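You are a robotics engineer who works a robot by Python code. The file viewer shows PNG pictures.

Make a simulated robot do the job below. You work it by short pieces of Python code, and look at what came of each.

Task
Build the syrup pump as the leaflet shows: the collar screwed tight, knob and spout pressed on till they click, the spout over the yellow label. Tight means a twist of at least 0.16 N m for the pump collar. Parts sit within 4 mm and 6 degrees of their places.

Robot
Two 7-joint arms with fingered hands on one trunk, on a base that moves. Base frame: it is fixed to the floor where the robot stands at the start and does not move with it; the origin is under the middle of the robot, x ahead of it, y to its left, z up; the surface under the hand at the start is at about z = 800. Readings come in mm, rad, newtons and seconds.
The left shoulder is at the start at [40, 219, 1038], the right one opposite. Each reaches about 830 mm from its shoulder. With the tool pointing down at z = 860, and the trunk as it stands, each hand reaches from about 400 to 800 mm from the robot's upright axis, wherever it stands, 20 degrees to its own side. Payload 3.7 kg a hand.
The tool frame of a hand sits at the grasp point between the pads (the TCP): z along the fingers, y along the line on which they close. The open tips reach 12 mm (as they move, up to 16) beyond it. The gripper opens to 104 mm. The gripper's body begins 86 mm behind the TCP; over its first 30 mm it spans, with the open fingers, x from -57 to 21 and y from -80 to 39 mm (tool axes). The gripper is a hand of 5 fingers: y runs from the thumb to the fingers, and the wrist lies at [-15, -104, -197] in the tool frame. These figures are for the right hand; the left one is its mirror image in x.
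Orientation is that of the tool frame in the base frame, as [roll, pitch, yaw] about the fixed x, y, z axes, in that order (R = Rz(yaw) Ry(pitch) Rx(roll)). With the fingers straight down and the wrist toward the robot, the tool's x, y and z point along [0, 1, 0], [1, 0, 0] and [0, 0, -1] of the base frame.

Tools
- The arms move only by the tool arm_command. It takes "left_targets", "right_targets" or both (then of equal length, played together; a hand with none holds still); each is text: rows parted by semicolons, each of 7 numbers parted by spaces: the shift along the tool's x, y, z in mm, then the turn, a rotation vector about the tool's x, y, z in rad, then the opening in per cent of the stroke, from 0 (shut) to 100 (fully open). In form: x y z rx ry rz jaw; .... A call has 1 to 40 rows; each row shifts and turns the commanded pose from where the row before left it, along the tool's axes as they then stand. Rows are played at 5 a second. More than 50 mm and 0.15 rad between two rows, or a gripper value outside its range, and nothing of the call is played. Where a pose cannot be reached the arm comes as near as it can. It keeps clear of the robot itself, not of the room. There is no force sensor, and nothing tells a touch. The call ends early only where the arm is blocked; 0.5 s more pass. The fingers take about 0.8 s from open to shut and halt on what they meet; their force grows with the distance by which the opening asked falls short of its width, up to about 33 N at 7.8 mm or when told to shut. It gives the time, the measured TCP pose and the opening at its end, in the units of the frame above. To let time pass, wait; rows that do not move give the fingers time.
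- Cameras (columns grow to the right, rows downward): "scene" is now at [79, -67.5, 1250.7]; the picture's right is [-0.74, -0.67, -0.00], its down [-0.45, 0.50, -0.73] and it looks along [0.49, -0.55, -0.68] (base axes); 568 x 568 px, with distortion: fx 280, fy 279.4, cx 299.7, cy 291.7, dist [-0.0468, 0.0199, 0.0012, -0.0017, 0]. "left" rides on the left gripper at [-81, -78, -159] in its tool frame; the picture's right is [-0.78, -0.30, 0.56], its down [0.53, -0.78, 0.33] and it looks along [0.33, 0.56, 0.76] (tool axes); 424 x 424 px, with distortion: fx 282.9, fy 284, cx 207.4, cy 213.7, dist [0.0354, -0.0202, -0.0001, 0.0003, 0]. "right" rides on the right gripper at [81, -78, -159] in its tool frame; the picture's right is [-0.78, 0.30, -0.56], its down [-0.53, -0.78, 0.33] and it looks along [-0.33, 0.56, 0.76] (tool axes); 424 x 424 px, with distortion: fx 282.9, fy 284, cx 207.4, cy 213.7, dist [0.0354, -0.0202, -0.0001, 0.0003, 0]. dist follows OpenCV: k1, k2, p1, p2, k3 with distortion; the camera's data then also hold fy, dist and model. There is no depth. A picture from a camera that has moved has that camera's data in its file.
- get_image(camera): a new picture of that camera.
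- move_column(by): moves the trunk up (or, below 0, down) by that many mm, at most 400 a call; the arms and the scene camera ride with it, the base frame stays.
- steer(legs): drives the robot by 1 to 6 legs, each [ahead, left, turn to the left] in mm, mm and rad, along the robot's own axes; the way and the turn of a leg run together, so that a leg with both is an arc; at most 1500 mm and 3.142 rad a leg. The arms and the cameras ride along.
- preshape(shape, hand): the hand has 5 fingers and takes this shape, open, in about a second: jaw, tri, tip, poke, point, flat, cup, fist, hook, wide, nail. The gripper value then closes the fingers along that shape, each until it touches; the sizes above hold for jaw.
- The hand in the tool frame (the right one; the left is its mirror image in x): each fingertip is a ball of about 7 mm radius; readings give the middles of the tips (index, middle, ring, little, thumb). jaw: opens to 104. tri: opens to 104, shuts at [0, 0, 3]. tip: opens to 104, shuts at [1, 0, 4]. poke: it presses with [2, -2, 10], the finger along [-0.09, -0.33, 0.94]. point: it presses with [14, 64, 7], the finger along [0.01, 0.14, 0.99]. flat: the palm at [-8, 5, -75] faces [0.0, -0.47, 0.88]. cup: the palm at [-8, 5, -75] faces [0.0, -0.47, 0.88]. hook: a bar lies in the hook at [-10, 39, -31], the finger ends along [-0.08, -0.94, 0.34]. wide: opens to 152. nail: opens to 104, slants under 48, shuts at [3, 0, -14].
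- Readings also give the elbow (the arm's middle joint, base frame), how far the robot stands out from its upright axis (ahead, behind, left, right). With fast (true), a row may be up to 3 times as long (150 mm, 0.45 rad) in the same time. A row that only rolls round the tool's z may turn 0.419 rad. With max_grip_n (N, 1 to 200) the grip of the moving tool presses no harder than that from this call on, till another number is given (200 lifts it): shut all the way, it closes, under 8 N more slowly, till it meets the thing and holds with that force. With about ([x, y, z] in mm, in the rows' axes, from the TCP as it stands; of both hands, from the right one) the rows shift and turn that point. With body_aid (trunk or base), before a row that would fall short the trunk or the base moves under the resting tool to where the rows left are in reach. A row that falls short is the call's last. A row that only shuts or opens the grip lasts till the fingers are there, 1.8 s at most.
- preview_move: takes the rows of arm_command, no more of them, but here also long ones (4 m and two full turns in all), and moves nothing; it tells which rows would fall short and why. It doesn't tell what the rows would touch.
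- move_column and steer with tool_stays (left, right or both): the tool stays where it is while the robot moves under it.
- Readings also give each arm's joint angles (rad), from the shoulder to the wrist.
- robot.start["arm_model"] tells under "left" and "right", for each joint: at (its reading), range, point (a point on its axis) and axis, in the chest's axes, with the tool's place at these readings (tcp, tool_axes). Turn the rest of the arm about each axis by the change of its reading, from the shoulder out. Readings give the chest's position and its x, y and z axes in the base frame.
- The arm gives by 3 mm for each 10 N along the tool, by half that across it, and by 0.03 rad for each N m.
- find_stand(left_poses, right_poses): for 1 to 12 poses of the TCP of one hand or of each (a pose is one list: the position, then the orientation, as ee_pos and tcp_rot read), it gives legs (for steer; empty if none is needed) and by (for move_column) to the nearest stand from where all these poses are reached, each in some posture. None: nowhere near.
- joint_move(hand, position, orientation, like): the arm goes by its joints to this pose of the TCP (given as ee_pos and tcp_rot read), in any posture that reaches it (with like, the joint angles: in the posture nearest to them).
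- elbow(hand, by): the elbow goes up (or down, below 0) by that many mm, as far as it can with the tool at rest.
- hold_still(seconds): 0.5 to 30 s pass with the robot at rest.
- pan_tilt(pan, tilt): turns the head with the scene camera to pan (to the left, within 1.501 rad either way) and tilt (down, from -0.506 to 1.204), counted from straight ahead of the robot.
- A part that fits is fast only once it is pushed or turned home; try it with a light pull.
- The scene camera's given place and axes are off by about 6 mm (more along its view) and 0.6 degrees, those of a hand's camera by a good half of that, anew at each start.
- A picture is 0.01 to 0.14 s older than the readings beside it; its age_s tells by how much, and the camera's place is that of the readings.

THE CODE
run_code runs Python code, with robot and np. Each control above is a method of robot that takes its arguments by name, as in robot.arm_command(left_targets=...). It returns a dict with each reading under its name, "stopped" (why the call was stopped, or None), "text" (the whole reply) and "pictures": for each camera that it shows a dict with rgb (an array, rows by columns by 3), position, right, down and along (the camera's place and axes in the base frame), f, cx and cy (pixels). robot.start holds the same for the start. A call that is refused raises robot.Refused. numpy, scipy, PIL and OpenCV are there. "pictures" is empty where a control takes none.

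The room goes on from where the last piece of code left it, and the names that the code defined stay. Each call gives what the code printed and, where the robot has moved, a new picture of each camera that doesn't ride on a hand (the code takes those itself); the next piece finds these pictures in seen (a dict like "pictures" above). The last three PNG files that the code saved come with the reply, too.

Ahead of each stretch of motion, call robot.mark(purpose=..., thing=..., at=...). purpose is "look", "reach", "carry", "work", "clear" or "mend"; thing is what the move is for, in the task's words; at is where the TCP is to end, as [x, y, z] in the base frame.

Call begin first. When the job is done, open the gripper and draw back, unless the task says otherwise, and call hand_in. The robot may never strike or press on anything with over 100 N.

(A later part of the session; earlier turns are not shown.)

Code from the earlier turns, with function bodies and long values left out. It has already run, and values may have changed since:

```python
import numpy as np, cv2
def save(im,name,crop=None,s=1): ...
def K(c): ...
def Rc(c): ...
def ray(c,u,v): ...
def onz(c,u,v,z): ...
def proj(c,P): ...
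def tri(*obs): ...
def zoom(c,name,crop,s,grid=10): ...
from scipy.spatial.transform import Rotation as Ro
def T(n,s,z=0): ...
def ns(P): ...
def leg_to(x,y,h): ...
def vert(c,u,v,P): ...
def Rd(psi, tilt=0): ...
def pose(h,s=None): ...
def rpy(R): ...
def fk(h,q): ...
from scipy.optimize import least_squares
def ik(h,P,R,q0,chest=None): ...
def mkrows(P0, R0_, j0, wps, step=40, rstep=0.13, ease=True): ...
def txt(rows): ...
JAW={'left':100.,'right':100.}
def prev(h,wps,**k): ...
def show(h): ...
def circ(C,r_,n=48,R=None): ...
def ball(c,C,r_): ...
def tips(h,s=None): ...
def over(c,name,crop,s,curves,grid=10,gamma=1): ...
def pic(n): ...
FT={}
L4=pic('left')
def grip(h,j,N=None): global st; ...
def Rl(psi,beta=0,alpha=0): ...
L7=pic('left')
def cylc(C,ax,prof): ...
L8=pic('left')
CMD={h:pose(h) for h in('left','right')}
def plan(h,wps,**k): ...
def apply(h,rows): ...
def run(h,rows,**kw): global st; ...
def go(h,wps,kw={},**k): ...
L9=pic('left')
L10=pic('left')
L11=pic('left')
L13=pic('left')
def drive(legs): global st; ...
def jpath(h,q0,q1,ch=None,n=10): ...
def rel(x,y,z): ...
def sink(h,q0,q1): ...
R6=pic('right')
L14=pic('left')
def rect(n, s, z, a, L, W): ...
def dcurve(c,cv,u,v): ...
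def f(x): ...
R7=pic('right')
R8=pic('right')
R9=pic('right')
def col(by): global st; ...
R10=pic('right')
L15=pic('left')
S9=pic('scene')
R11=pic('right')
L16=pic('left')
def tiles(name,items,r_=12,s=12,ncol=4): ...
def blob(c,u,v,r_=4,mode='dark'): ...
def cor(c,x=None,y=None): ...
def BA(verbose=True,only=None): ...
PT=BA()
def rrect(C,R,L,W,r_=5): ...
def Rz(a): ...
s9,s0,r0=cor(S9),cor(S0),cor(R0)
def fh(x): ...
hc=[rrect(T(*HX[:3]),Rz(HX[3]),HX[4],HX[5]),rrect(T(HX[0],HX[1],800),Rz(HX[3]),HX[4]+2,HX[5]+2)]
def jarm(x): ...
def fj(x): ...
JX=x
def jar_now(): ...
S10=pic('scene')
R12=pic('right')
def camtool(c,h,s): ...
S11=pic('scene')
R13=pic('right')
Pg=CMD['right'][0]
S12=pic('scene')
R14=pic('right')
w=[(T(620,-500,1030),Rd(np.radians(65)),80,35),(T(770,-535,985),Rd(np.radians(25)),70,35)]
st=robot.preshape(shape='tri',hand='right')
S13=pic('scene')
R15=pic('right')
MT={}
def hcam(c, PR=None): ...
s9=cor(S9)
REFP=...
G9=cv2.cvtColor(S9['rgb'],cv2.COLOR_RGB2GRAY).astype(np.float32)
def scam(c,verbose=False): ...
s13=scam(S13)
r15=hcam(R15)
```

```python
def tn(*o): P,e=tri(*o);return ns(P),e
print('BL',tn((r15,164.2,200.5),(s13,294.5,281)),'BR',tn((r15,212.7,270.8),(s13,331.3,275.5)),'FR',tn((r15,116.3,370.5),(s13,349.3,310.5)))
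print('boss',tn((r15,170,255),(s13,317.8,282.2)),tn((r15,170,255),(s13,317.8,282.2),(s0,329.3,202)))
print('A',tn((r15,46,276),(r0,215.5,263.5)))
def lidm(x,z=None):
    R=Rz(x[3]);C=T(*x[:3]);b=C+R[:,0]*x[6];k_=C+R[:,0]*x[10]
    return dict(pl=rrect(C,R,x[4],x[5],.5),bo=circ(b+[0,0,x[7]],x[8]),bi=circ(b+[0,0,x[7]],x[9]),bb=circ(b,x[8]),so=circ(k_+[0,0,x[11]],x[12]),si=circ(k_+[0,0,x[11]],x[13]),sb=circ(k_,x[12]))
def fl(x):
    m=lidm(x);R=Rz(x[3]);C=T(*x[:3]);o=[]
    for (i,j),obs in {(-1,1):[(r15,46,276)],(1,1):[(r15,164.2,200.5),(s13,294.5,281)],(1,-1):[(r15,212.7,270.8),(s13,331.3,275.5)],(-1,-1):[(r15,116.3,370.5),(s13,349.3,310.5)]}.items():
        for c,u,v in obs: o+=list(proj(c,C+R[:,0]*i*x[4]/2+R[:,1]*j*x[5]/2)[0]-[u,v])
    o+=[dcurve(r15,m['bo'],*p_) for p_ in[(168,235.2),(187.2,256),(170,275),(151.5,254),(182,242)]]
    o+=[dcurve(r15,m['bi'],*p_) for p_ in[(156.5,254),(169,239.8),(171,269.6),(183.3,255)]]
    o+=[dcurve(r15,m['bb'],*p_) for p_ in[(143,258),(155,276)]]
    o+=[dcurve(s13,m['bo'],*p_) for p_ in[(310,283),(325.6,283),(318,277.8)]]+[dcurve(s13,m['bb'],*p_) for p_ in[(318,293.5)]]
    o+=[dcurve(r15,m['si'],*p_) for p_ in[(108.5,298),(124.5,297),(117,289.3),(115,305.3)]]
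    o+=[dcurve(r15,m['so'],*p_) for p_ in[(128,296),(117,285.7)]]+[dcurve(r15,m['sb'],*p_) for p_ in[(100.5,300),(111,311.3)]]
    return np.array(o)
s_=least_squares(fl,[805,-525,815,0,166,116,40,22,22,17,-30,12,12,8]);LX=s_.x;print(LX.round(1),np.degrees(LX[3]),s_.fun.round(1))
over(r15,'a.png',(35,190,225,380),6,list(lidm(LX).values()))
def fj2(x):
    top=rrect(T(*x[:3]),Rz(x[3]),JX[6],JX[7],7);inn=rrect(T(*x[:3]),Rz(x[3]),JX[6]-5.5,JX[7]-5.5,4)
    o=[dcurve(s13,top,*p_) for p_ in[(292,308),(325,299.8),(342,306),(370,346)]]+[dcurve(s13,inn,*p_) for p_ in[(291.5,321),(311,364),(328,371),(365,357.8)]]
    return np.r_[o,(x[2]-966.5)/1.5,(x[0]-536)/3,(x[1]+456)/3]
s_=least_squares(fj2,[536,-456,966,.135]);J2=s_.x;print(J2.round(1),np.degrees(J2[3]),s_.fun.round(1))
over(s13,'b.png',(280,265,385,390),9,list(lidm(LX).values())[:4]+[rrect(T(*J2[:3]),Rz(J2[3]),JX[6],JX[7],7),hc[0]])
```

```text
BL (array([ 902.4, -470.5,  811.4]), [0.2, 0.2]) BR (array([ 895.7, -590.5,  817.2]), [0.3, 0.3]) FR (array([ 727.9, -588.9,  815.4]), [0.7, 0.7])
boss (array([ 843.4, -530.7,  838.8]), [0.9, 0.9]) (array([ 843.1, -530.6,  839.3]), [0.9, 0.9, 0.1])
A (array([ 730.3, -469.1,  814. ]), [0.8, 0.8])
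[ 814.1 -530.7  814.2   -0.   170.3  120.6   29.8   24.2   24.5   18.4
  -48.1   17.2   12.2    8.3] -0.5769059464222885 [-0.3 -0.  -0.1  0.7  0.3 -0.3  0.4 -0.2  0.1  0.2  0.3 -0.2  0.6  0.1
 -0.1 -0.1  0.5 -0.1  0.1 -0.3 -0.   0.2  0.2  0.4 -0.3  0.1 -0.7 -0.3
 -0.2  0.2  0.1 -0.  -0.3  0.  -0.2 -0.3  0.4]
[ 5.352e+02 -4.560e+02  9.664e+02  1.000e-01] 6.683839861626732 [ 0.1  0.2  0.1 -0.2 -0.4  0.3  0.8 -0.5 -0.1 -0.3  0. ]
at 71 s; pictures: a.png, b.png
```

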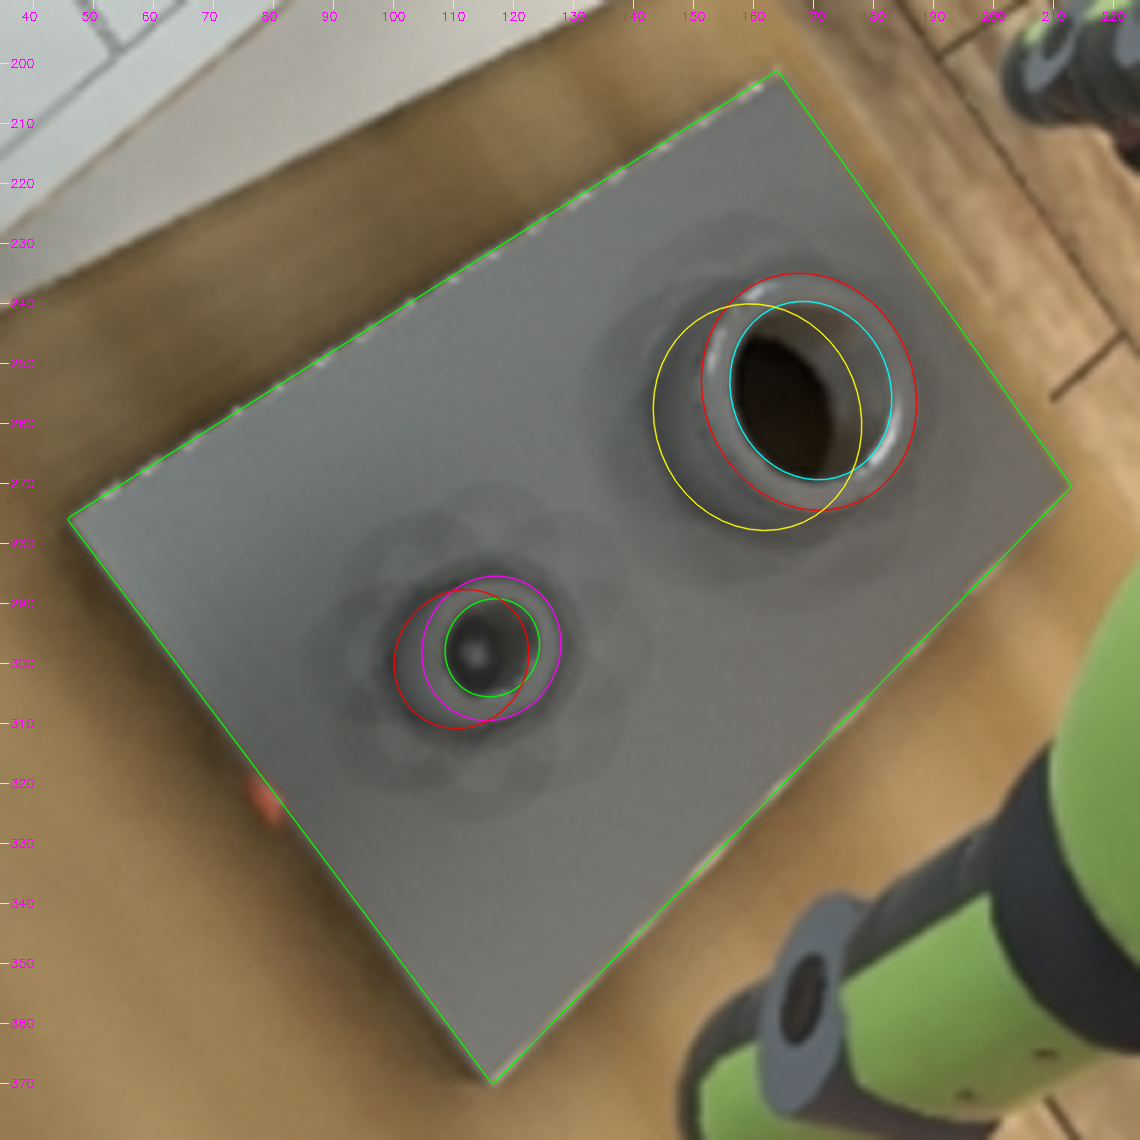

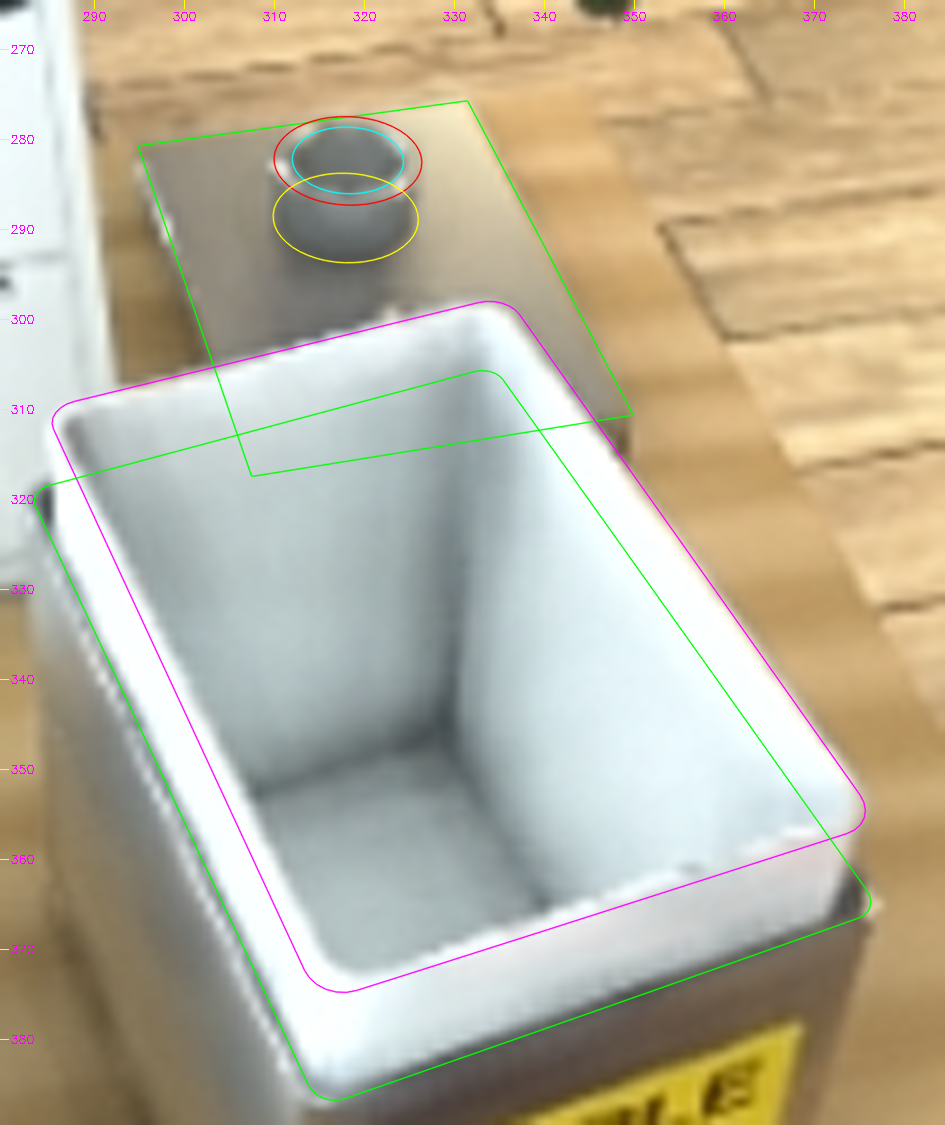

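```python
Rlid=Rd(np.radians(15));Pb=T(843.8,-531,829)+Rlid[:,0]*.5
w=[(Pb+T(-12,0,60),Rlid,74,35),(Pb,Rlid,70,18)]
prev('right',w);go('right',w)
print(st['right_fingertips'])
R16=pic('right');r16=hcam(R16)
over(r16,'a.png',(100,150,330,424),4,list(lidm(LX).values())[:4]+[ball(r16,t,7) for t in tips('right')])
```

```text
10 every row is in reach
right fingertips at the last pose, as now bent (base frame): [[655.0, -795.0, 825.0], [656.0, -813.0, 825.0], [588.0, -822.0, 883.0], [586.0, -833.0, 889.0], [538.0, -791.0, 827.0]]
right ns [ 844.3 -530.1  828.3] psi 15.1 z [-0.004  0.001] w 72.6 q [1.281, 0.51, -1.162, 0.684, 1.213, -0.89, -0.002] elb [ 460.3 -632.  1043.9] chest 1118.6 stop None
  err [ 0.6  0.4 -0.7] rot [ 0.004  0.002 -0.001] t 75.8
[[7.5, 43.7, 4.3], [-8.7, 42.8, 4.0], [-25.0, -7.2, -56.6], [-35.6, -8.4, -62.1], [-0.1, -44.8, 2.9]]
at 76 s; pictures: scene, a.png
```

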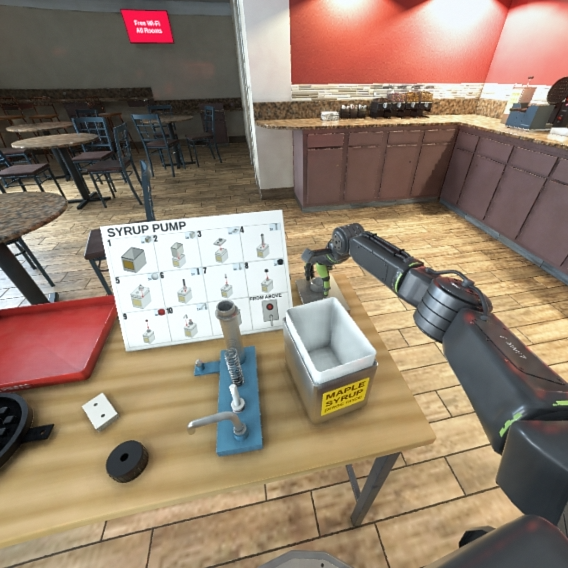

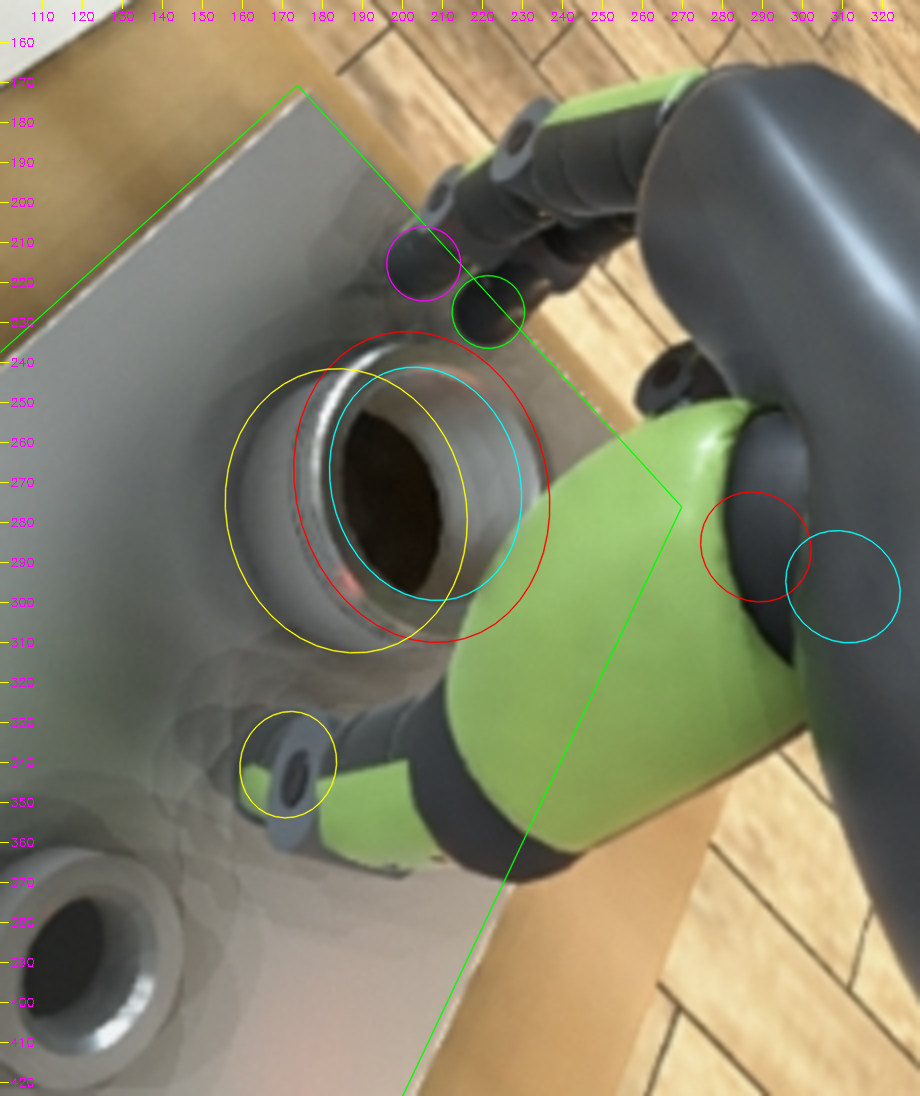

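```python
run('right',[[0,0,0,0,0,0,0]],max_grip_n=22);print(st['right_fingertips'])
R17=pic('right')
robot.mark(purpose="carry",thing="lid",at=list(map(float,T(565,-452,985))))
go('right',[(CMD['right'][0]+[0,0,20],None,0,6)]);print(st['right_fingertips'])
R18=pic('right');S14=pic('scene')
zoom(R17,'a.png',(0,150,330,424),3,20);zoom(R18,'b.png',(0,150,330,424),3,20);zoom(S14,'c.png',(280,240,370,330),9,10)
```

```text
right ns [ 844.5 -530.1  828.7] psi 15.1 z [-0.002  0.002] w 39.7 q [1.283, 0.511, -1.162, 0.684, 1.213, -0.89, -0.002] elb [ 456.2 -629.6 1045.2] chest 1118.6 stop None
  err [ 0.8  0.4 -0.3] rot [ 0.002  0.002 -0.001] t 77.5
[[9.2, 24.1, 3.9], [-8.6, 27.1, 3.0], [-25.0, -7.2, -56.6], [-36.0, -7.6, -63.8], [0.3, -30.0, 2.3]]
right ns [ 844.6 -529.8  848. ] psi 15.0 z [0.001 0.002] w 36.6 q [1.307, 0.529, -1.159, 0.726, 1.201, -0.929, 0.024] elb [ 459.8 -635.2 1053. ] chest 1118.6 stop None
  err [ 0.9  0.7 -1. ] rot [-0.002  0.002 -0.   ] t 79.7
[[9.2, 24.1, 3.9], [-8.6, 27.1, 3.0], [-25.1, -4.4, -64.6], [-36.8, -5.4, -69.4], [0.3, -28.1, 3.0]]
at 80 s; pictures: scene, a.png, b.png, c.png
```

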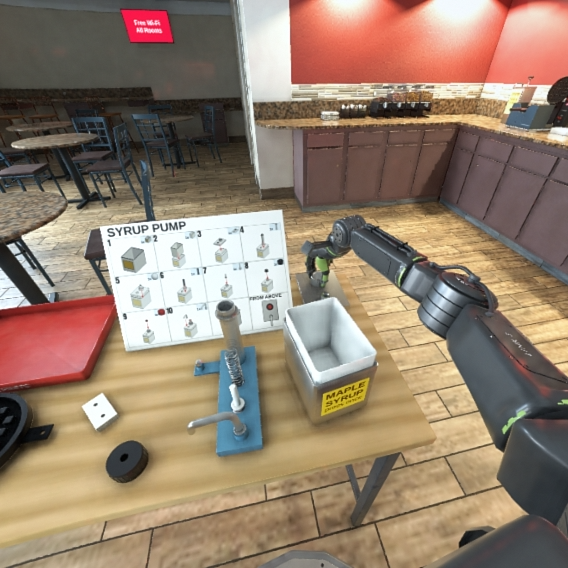

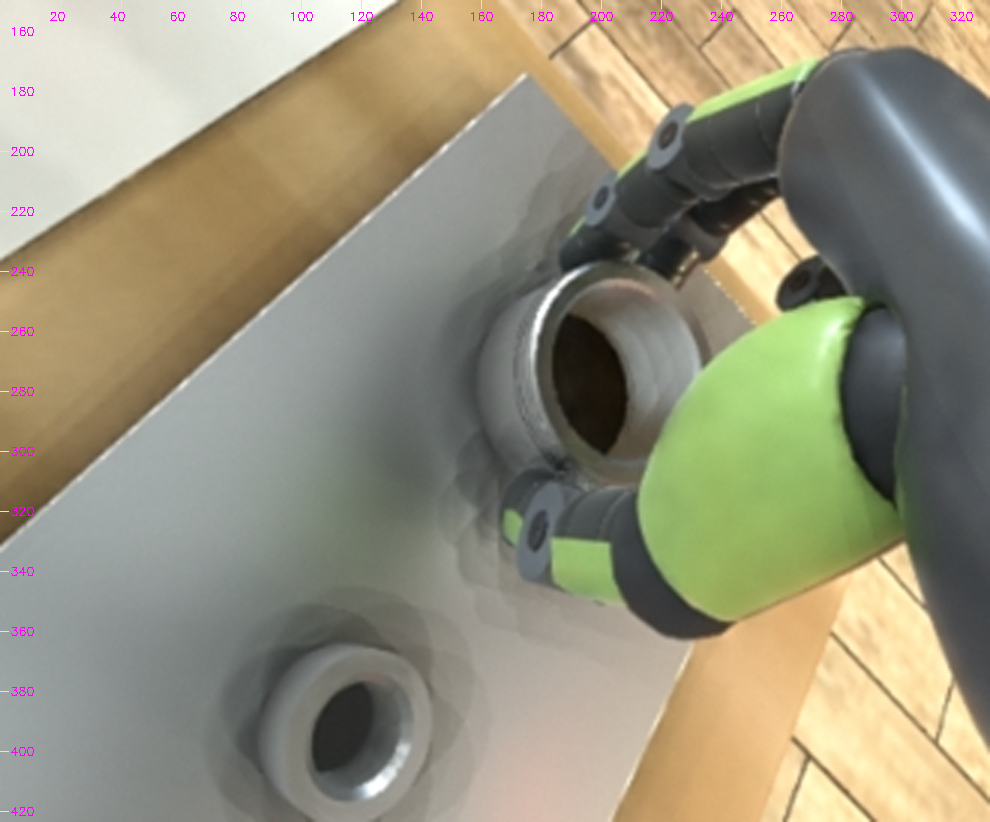

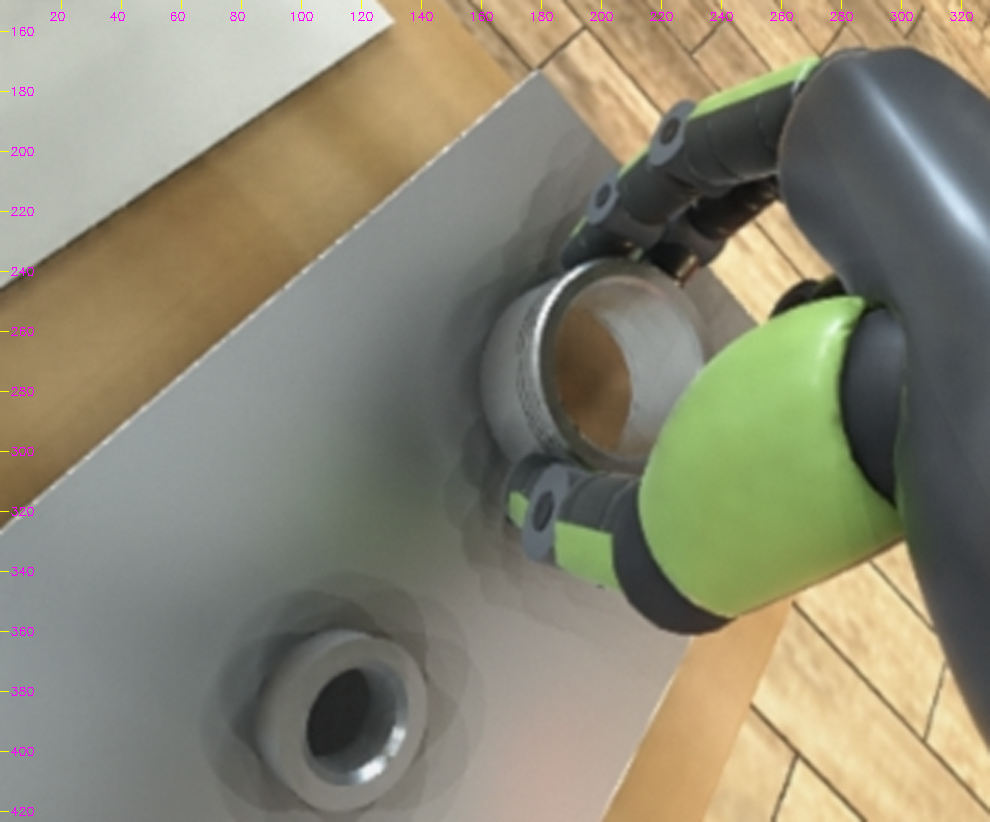

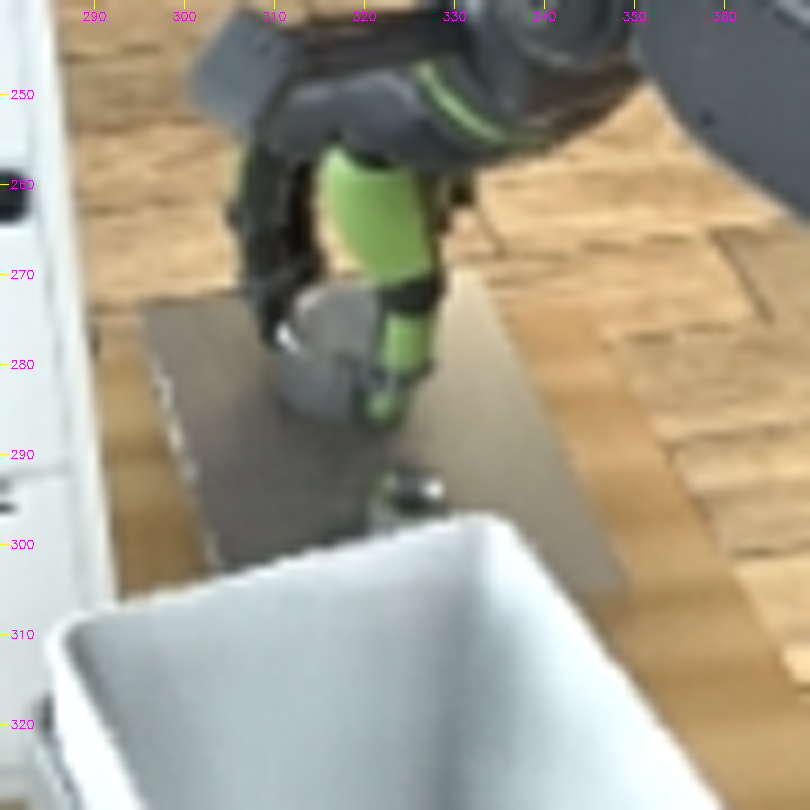

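```python
Rl2=Rd(np.radians(22.5))
w=[(T(825,-528,1005),Rd(np.radians(16)),0,26),(T(780,-515,1025),Rd(np.radians(17)),0,26),(T(590,-459,1022),Rl2,0,30),(T(565,-452.4,1006),Rl2,0,14)]
go('right',w);print(st['right_fingertips'])
R19=pic('right');S15=pic('scene')
zoom(R19,'a.png',(0,130,330,424),3.5,10);zoom(S15,'c.png',(270,270,395,400),9,10)
```

```text
right ns [ 565.9 -452.5 1005.1] psi 22.2 z [-0.003  0.002] w 35.6 q [1.47, 1.035, -1.138, 2.175, 1.236, -1.459, 0.852] elb [ 379.7 -767.1 1112.1] chest 1118.2 stop None
  err [ 0.9 -0.1 -0.9] rot [0.002 0.003 0.005] t 84.1
[[9.2, 24.1, 3.9], [-10.0, 26.5, 3.7], [-25.7, -5.0, -66.0], [-36.8, -5.4, -69.4], [-1.8, -27.7, 3.1]]
at 84 s; pictures: scene, a.png, c.png
```

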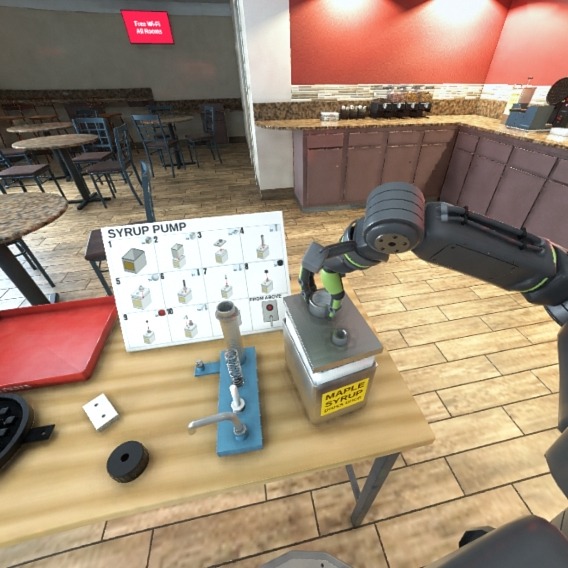

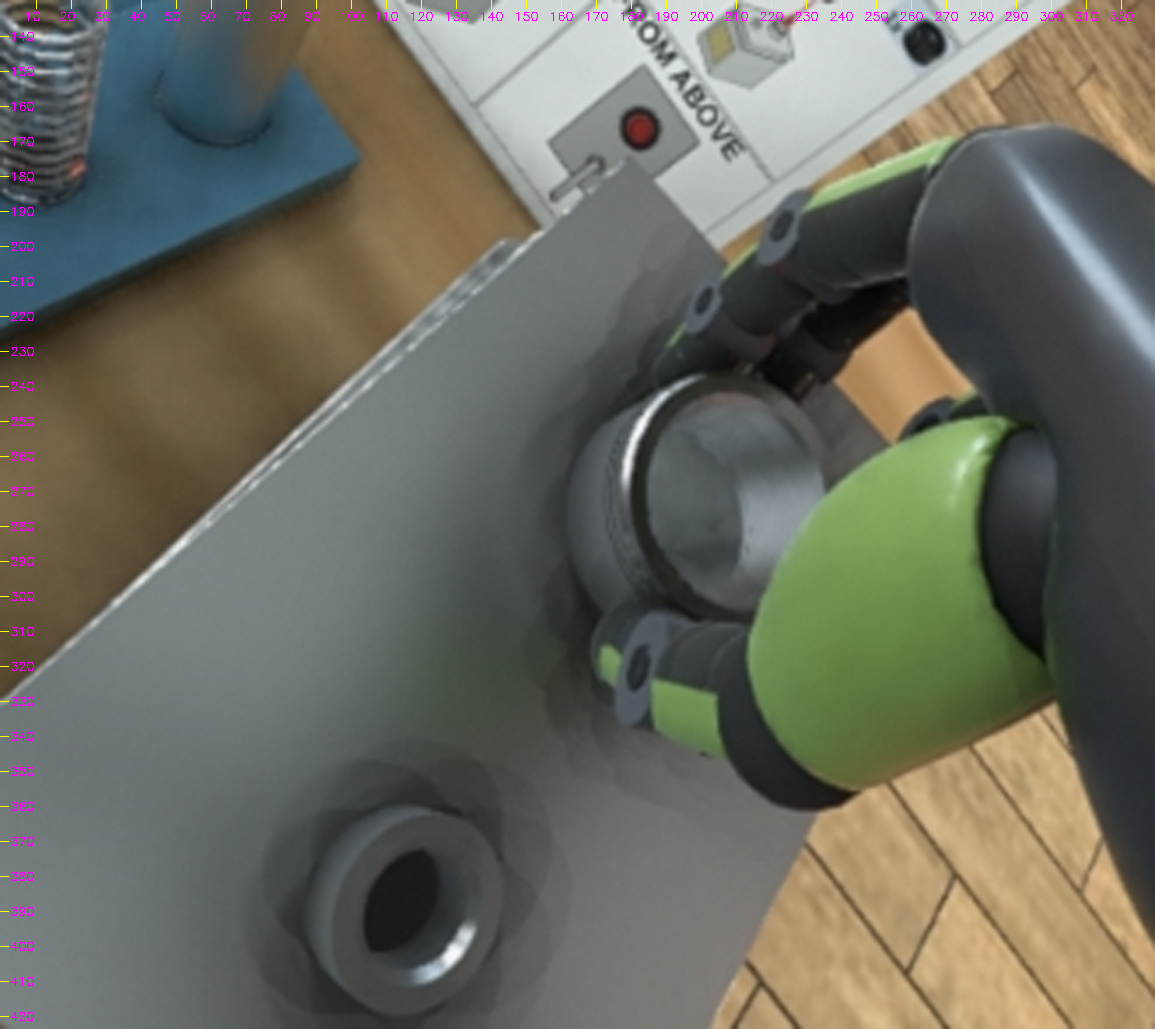

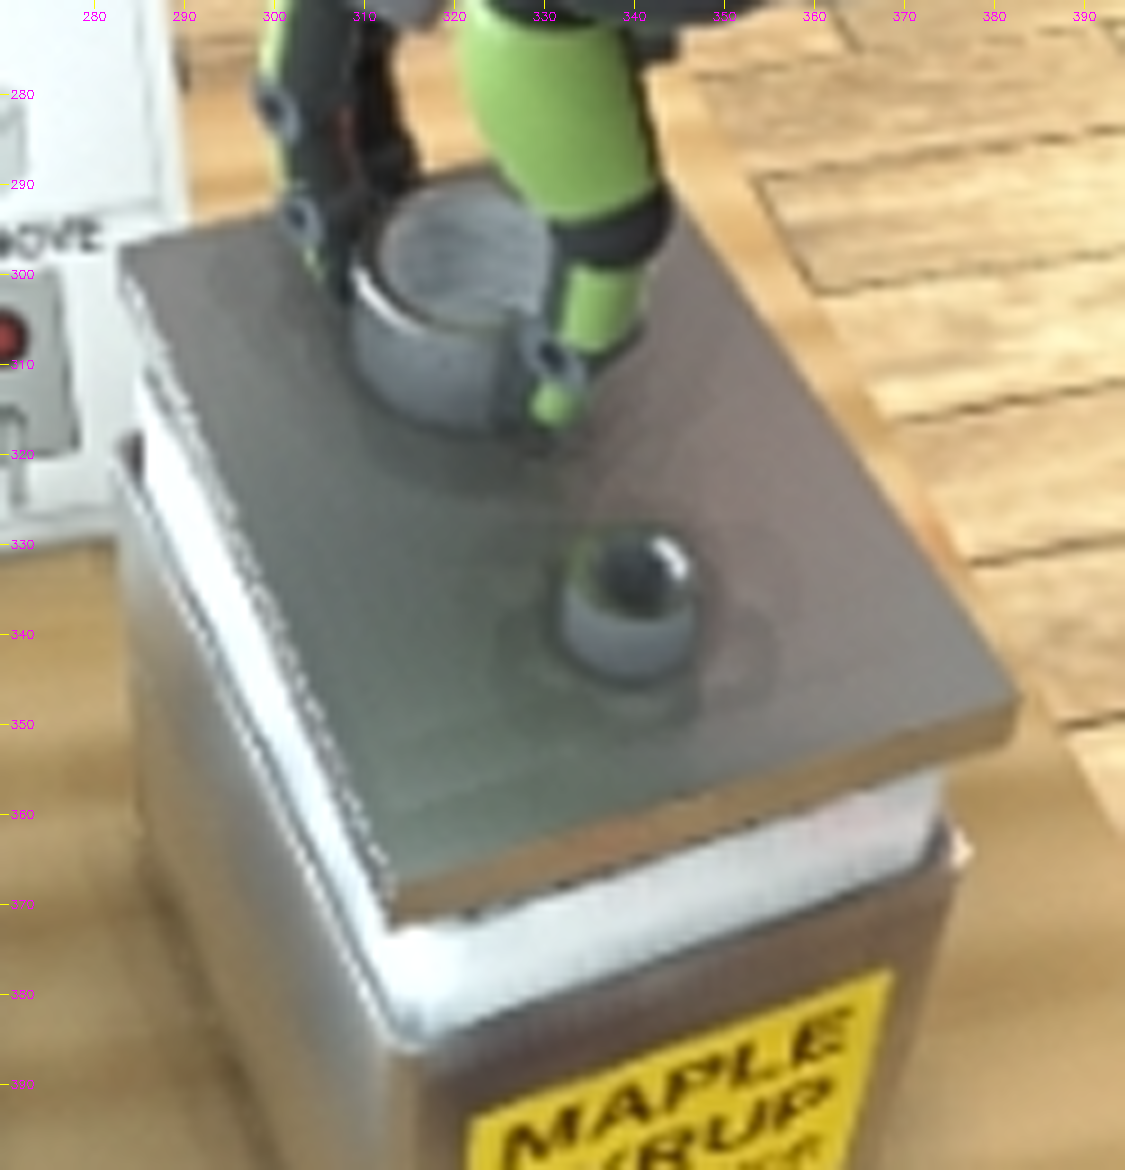

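```python
s15=scam(S15,True);r19=hcam(R19)
def lid6(x):
    R=Rz(x[3])@Ro.from_rotvec([x[4],x[5],0]).as_matrix();C=T(*x[:3]);return C,R
def fl2(x):
    C,R=lid6(x);L,W,h=x[6:9];top=rrect(C,R,L,W,.5);bot=rrect(C-R[:,2]*h,R,L,W,.5);o=[]
    cn=lambda i,j,k=0:C+R@np.array([i*L/2,j*W/2,-k*h])
    for c,P,uv in[(s15,cn(1,1),(282.6,296.7)),(s15,cn(-1,1),(313.6,368.2)),(s15,cn(-1,-1),(382.8,346.7)),(s15,cn(-1,1,1),(313.3,372.9)),(s15,cn(-1,-1,1),(381.5,352)),(r19,cn(1,1),(178.7,174.4))]: o+=list(proj(c,P)[0]-uv)
    o+=[dcurve(s15,top,*p_) for p_ in[(350,297.7),(370,328),(295,294.5),(340,360.3)]]+[dcurve(s15,bot,*p_) for p_ in[(330,369.3),(375,353.8)]]
    o+=[dcurve(r19,top,*p_) for p_ in[(20,313.5),(100,243.7),(200,197.5),(250,250),(230,366),(206,415)]]
    k_=C+R@np.array([x[9],0,x[10]]);o+=list(proj(r19,k_)[0]-[119.5,388.5])+list(proj(s15,k_)[0]-[339.8,333.3])
    b=C+R@np.array([x[11],0,x[12]]);o+=list(proj(r19,b)[0]-[208,271])+list(proj(s15,b)[0]-[321.5,298])
    o+=[(L-169)/1.5,(W-119.5)/1.5,(x[9]+48)/1.5,(x[10]-16)/1.5,(x[11]-30)/1.5,(x[12]-24)/1.5]
    return np.array(o)
s_=least_squares(fl2,[535,-456,990,.12,0,0,169,119,14,-48,16,30,24]);x=s_.x;L6x=x
np.set_printoptions(suppress=True,linewidth=160)
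print(x.round(2),np.degrees(x[3:6]).round(2),s_.fun.round(1))
C,R=lid6(x);print('bottom centre',ns(C-R[:,2]*x[8]))
lc=[rrect(C,R,x[6],x[7],.5),rrect(C-R[:,2]*x[8],R,x[6],x[7],.5),circ(C+R@[x[9],0,x[10]],8.3,R=R),circ(C+R@[x[11],0,x[12]],18,R=R)]
over(r19,'a.png',(0,130,330,424),3.5,lc+[hc[0]]);over(s15,'c.png',(270,270,395,400),9,lc+[rrect(T(*J2[:3]),Rz(J2[3]),JX[6],JX[7],7)])
zoom(R14,'b.png',(0,120,320,424),3.5,10)
```

```text
16 [-0.   -0.47  1.   -0.05 -0.42  0.58] reading [-0.1 -0.9  1.5]
[ 537.3  -458.4   990.42    0.09   -0.04   -0.03  169.02  118.84   14.36  -47.71   16.63   29.6    23.75] [ 5.43 -2.18 -1.96] [ 0.5  0.7 -0.   0.2  0.2 -0.2  0.3  0.7  0.1 -0.1 -0.  -0.5  0.7 -0.2 -0.   0.2  0.8 -0.2  0.3 -0.2 -0.4  0.5 -0.5  0.2 -0.5 -0.3  0.4 -0.2  0.6 -0.2  0.9
  1.2  0.  -0.4  0.2  0.4 -0.3 -0.2]
bottom centre [ 537.8 -458.9  976.1]
at 84 s; pictures: a.png, c.png, b.png
```

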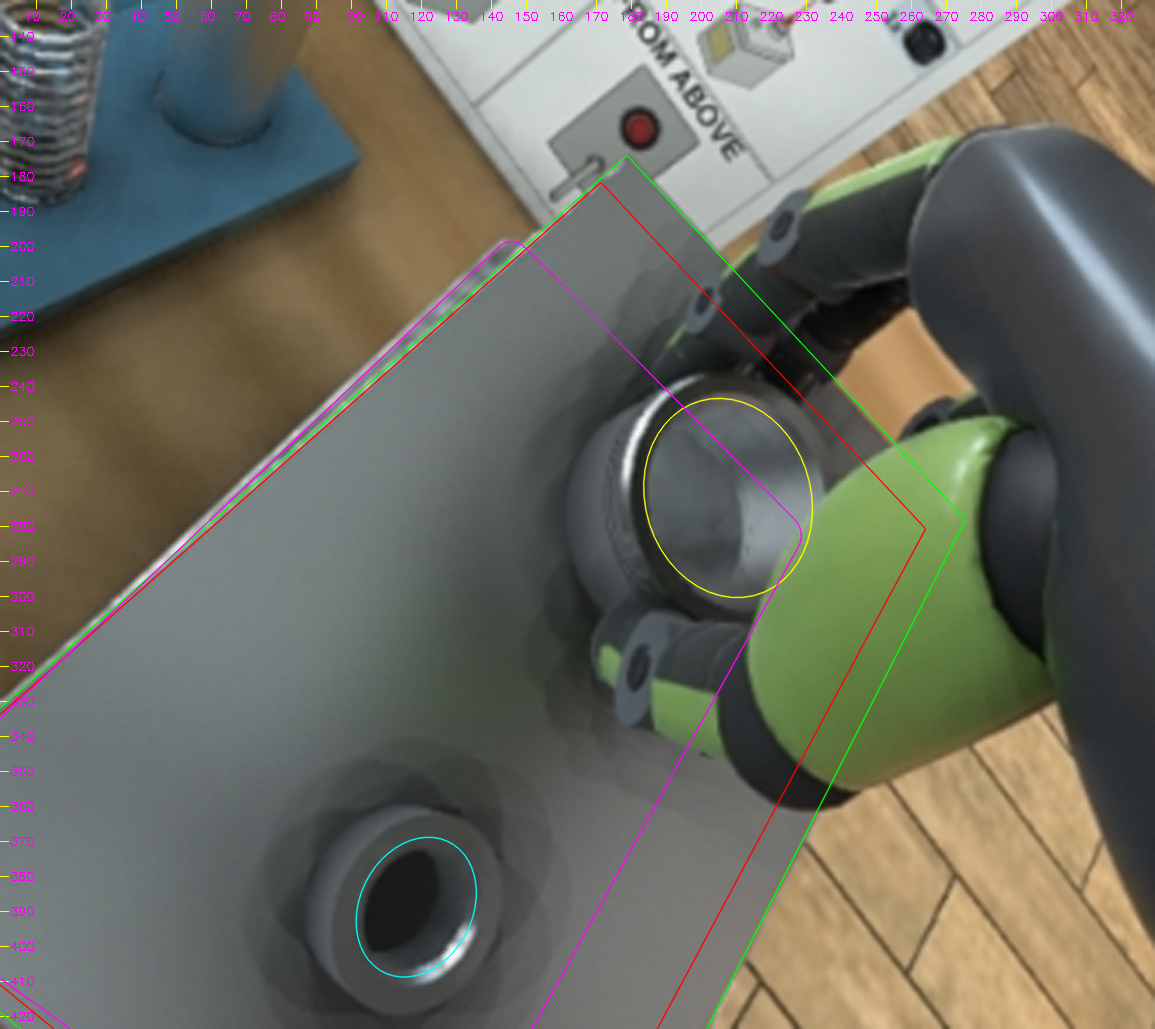

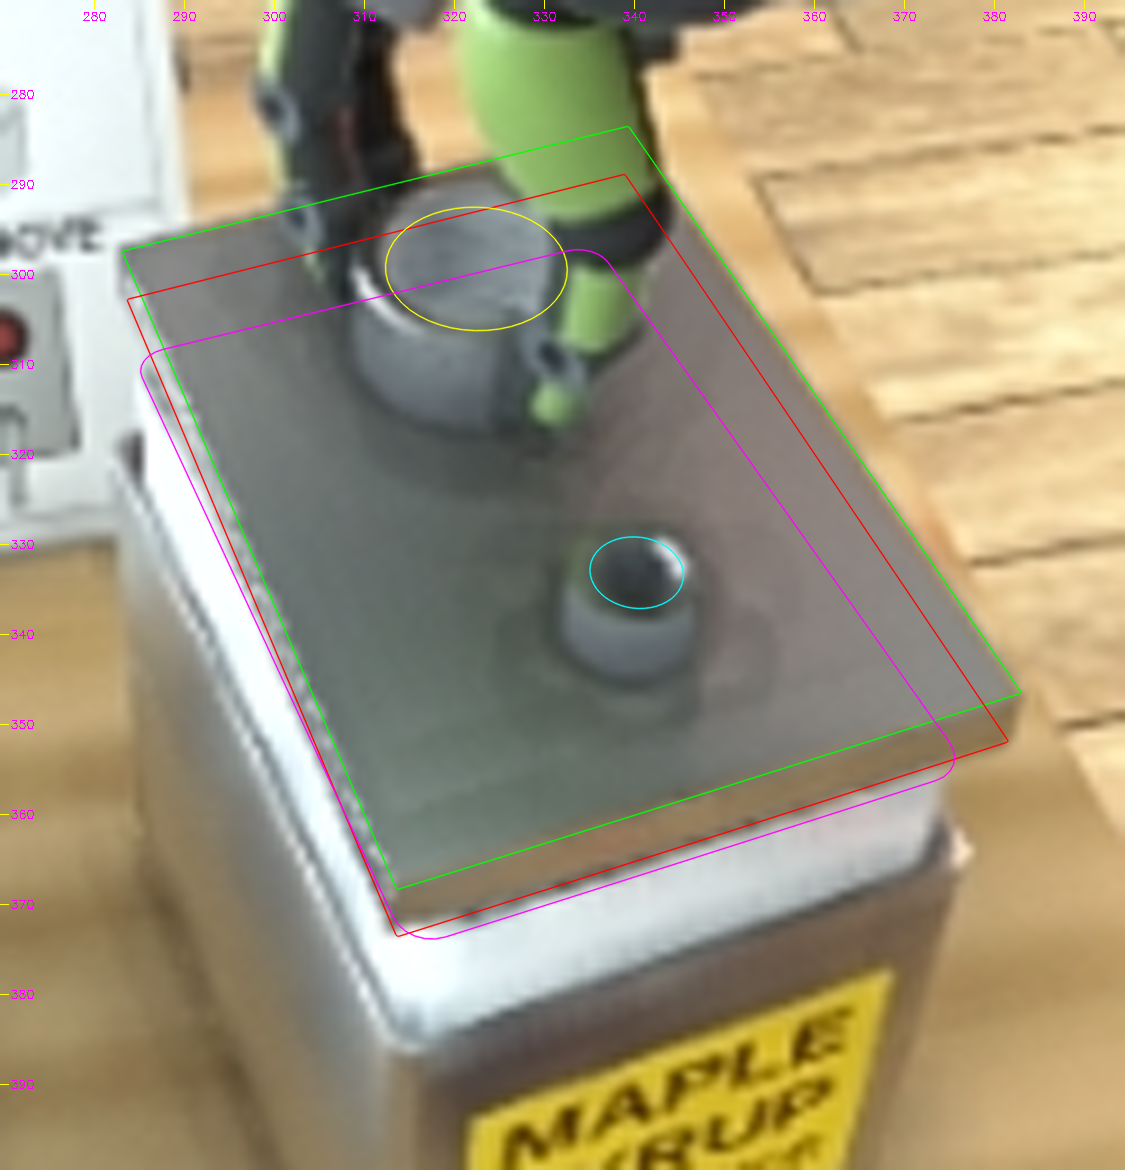

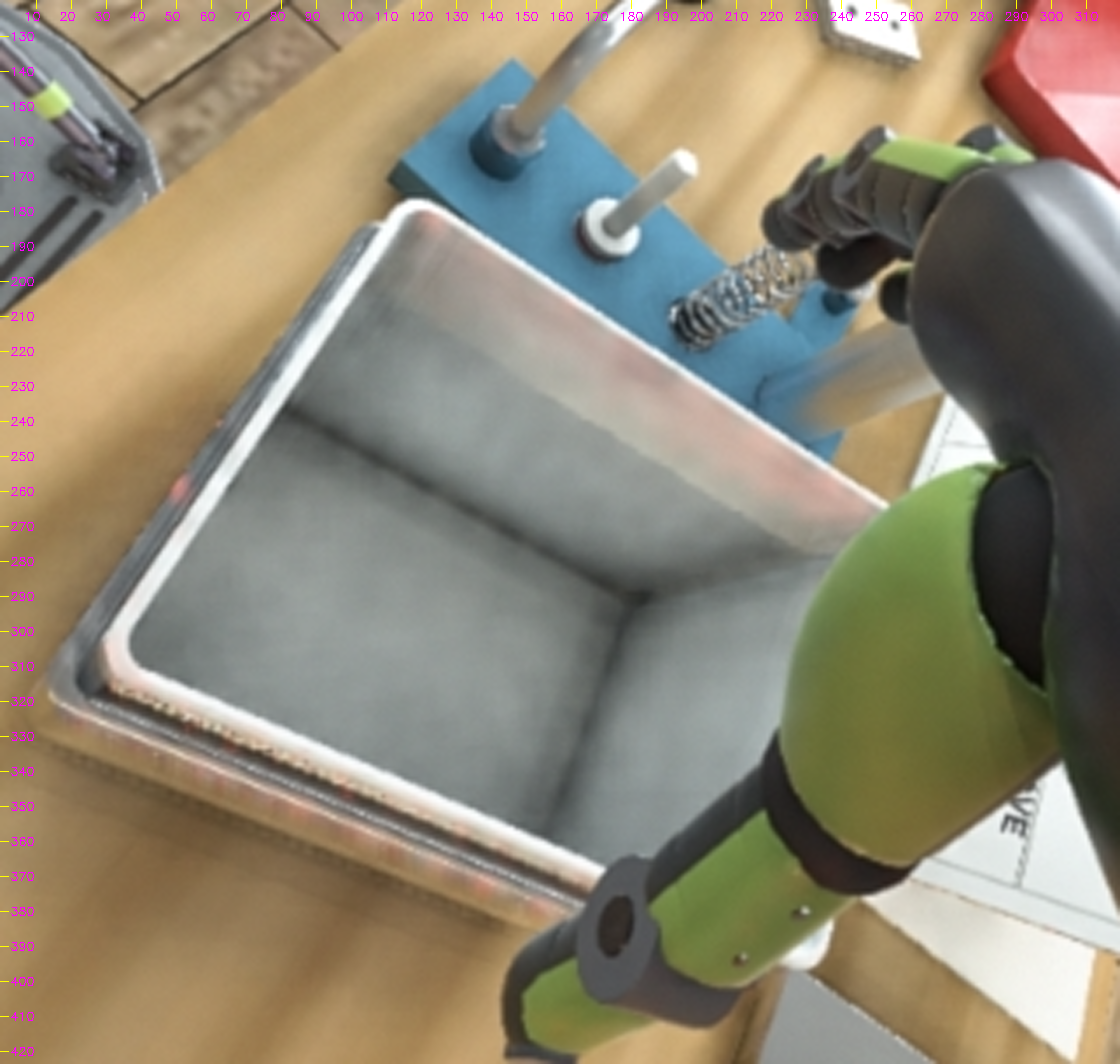

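```python
r14=hcam(R14)
def edgefit(c,cv,rng=2.5,step=1,pol=0,minc=6):
    # nearest strong edge along the normal of each projected sample
    from scipy.ndimage import map_coordinates,gaussian_filter
    g_=gaussian_filter(c['rgb'].astype(float).mean(2),.6);q=proj(c,cv);out=[]
    for i in range(1,len(q)-1,step):
        t=q[i+1]-q[i-1];n=np.array([-t[1],t[0]])/(np.hypot(*t)+1e-9);ss=np.arange(-rng,rng+.01,.1);p_=q[i]+ss[:,None]*n
        if p_.min()<2 or p_.max()>g_.shape[0]-3: continue
        d=np.gradient(map_coordinates(g_,[p_[:,1],p_[:,0]],order=3),.1);d=np.abs(d) if pol==0 else d*pol;j=np.argmax(d)
        if d[j]>minc and 0<j<len(ss)-1: out.append(p_[j])
    return np.array(out)
def fj3(x):
    top=rrect(T(*x[:3]),Rz(x[3]),x[4],x[5],7);inn=rrect(T(*x[:3]),Rz(x[3]),x[4]-2*x[6],x[5]-2*x[6],4)
    o=[dcurve(s13,top,*p_) for p_ in[(292,308),(325,299.8),(342,306),(370,346)]]+[dcurve(s13,inn,*p_) for p_ in[(291.5,321),(311,364),(328,371),(365,357.8)]]
    o+=[dcurve(r14,top,*p_) for p_ in[(130,181),(200,228),(250,262),(100,197),(50,272.5)]]+[dcurve(r14,inn,*p_) for p_ in[(100,204),(50,280.5),(60,318),(160,364)]]
    return np.r_[o,(x[2]-966.5)/1.5,(x[4]-160.5)/1,(x[5]-110.5)/1,(x[6]-2.8)/.5]
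s_=least_squares(fj3,[536,-456,966,.135,160,110,2.8]);J3=s_.x;print(J3.round(2),np.degrees(J3[3]),s_.fun.round(1))
jr=[rrect(T(*J3[:3]),Rz(J3[3]),J3[4],J3[5],7),rrect(T(*J3[:3]),Rz(J3[3]),J3[4]-2*J3[6],J3[5]-2*J3[6],4)]
over(r14,'b.png',(0,160,280,400),4,jr+[hc[0]])
```

```text
[ 535.76 -456.28  966.41    0.13  160.58  111.53    2.48] 7.304048009788803 [ 0.2  0.1  0.2 -0.7 -0.6  0.7  1.1  0.1  0.4  0.4  0.1  1.  -0.7  0.6 -0.9 -0.5  1.4 -0.1  0.1  1.  -0.6]
at 84 s; pictures: b.png
```

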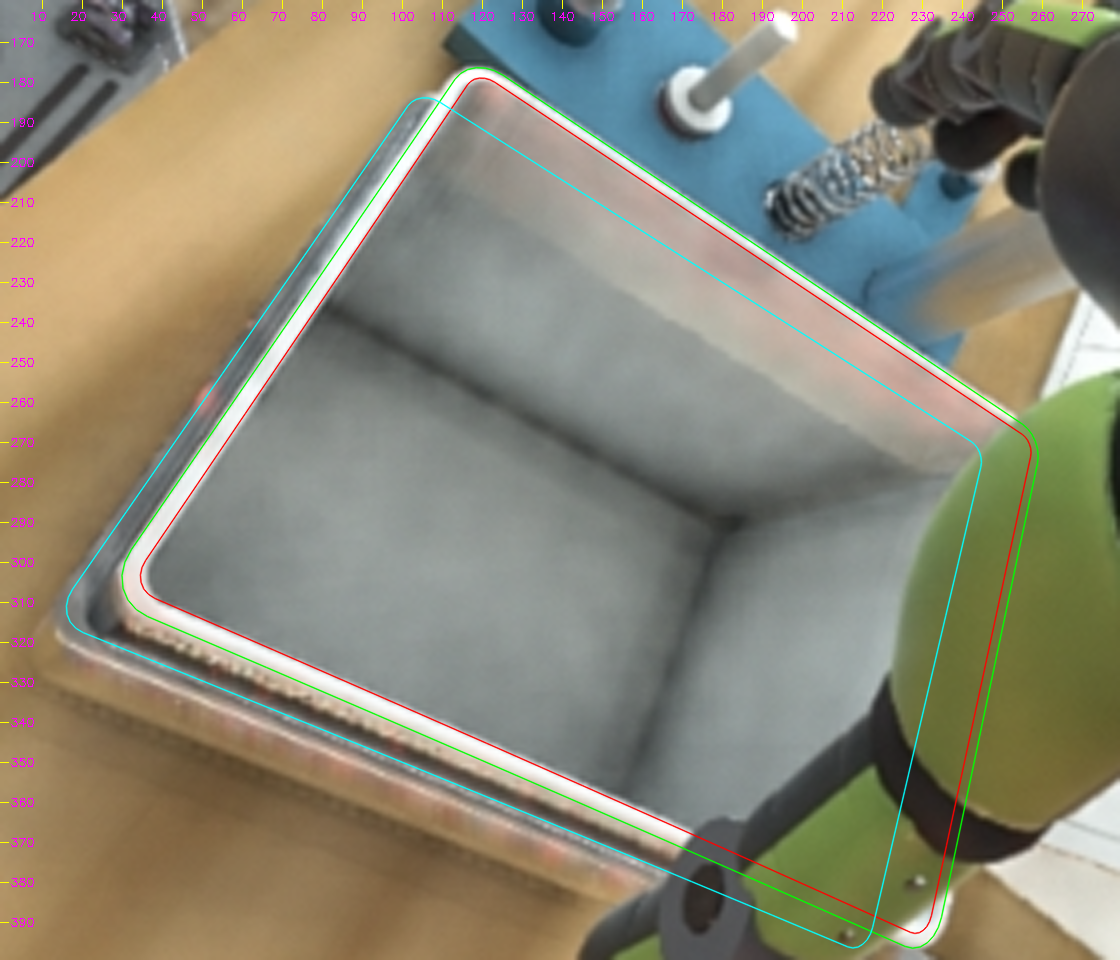

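```python
def retarget(h,C,R,C2,R2):
    # commanded tool pose that takes a held frame (C,R) to (C2,R2)
    P,Rt=CMD[h];D=R2@R.T;return C2+D@(P-C),D@Rt
C,R=lid6(L6x);Cb=C-R[:,2]*L6x[8]
Pn,Rn=retarget('right',Cb,R,T(535.7,-456.3,970.5),Rz(np.radians(7.2)))
Pm_,Rm_=pose('right');LH=(Rm_.T@(C-Pm_),Rm_.T@R)
go('right',[(Pn,Rn,0,4)],rstep=.03)
R20=pic('right');S16=pic('scene');s16=scam(S16,True)
Pm_,Rm_=pose('right');C=Pm_+Rm_@LH[0];R=Rm_@LH[1];x=L6x;print(ns(C-R[:,2]*x[8]))
lc=[rrect(C,R,x[6],x[7],.5),rrect(C-R[:,2]*x[8],R,x[6],x[7],.5)]
over(s16,'c.png',(270,270,395,400),9,lc+jr[:1]);over(hcam(R20),'a.png',(0,130,330,424),3.5,lc+[hc[0]])
```

```text
right ns [ 563.2 -449.1  998.8] psi 24.0 z [-0.038  0.035] w 35.6 q [1.442, 1.049, -1.129, 2.152, 1.281, -1.412, 0.806] elb [ 372.  -770.5 1106.2] chest 1118.2 stop None
  err [-0.6  0.9 -0.8] rot [-0.001  0.002  0.005] t 85.2
15 [ 0.46 -0.42  0.81 -0.07 -0.15  0.43] reading [-0.1 -1.   1.5]
[ 534.3 -455.5  970.6]
at 85 s; pictures: scene, c.png, a.png
```

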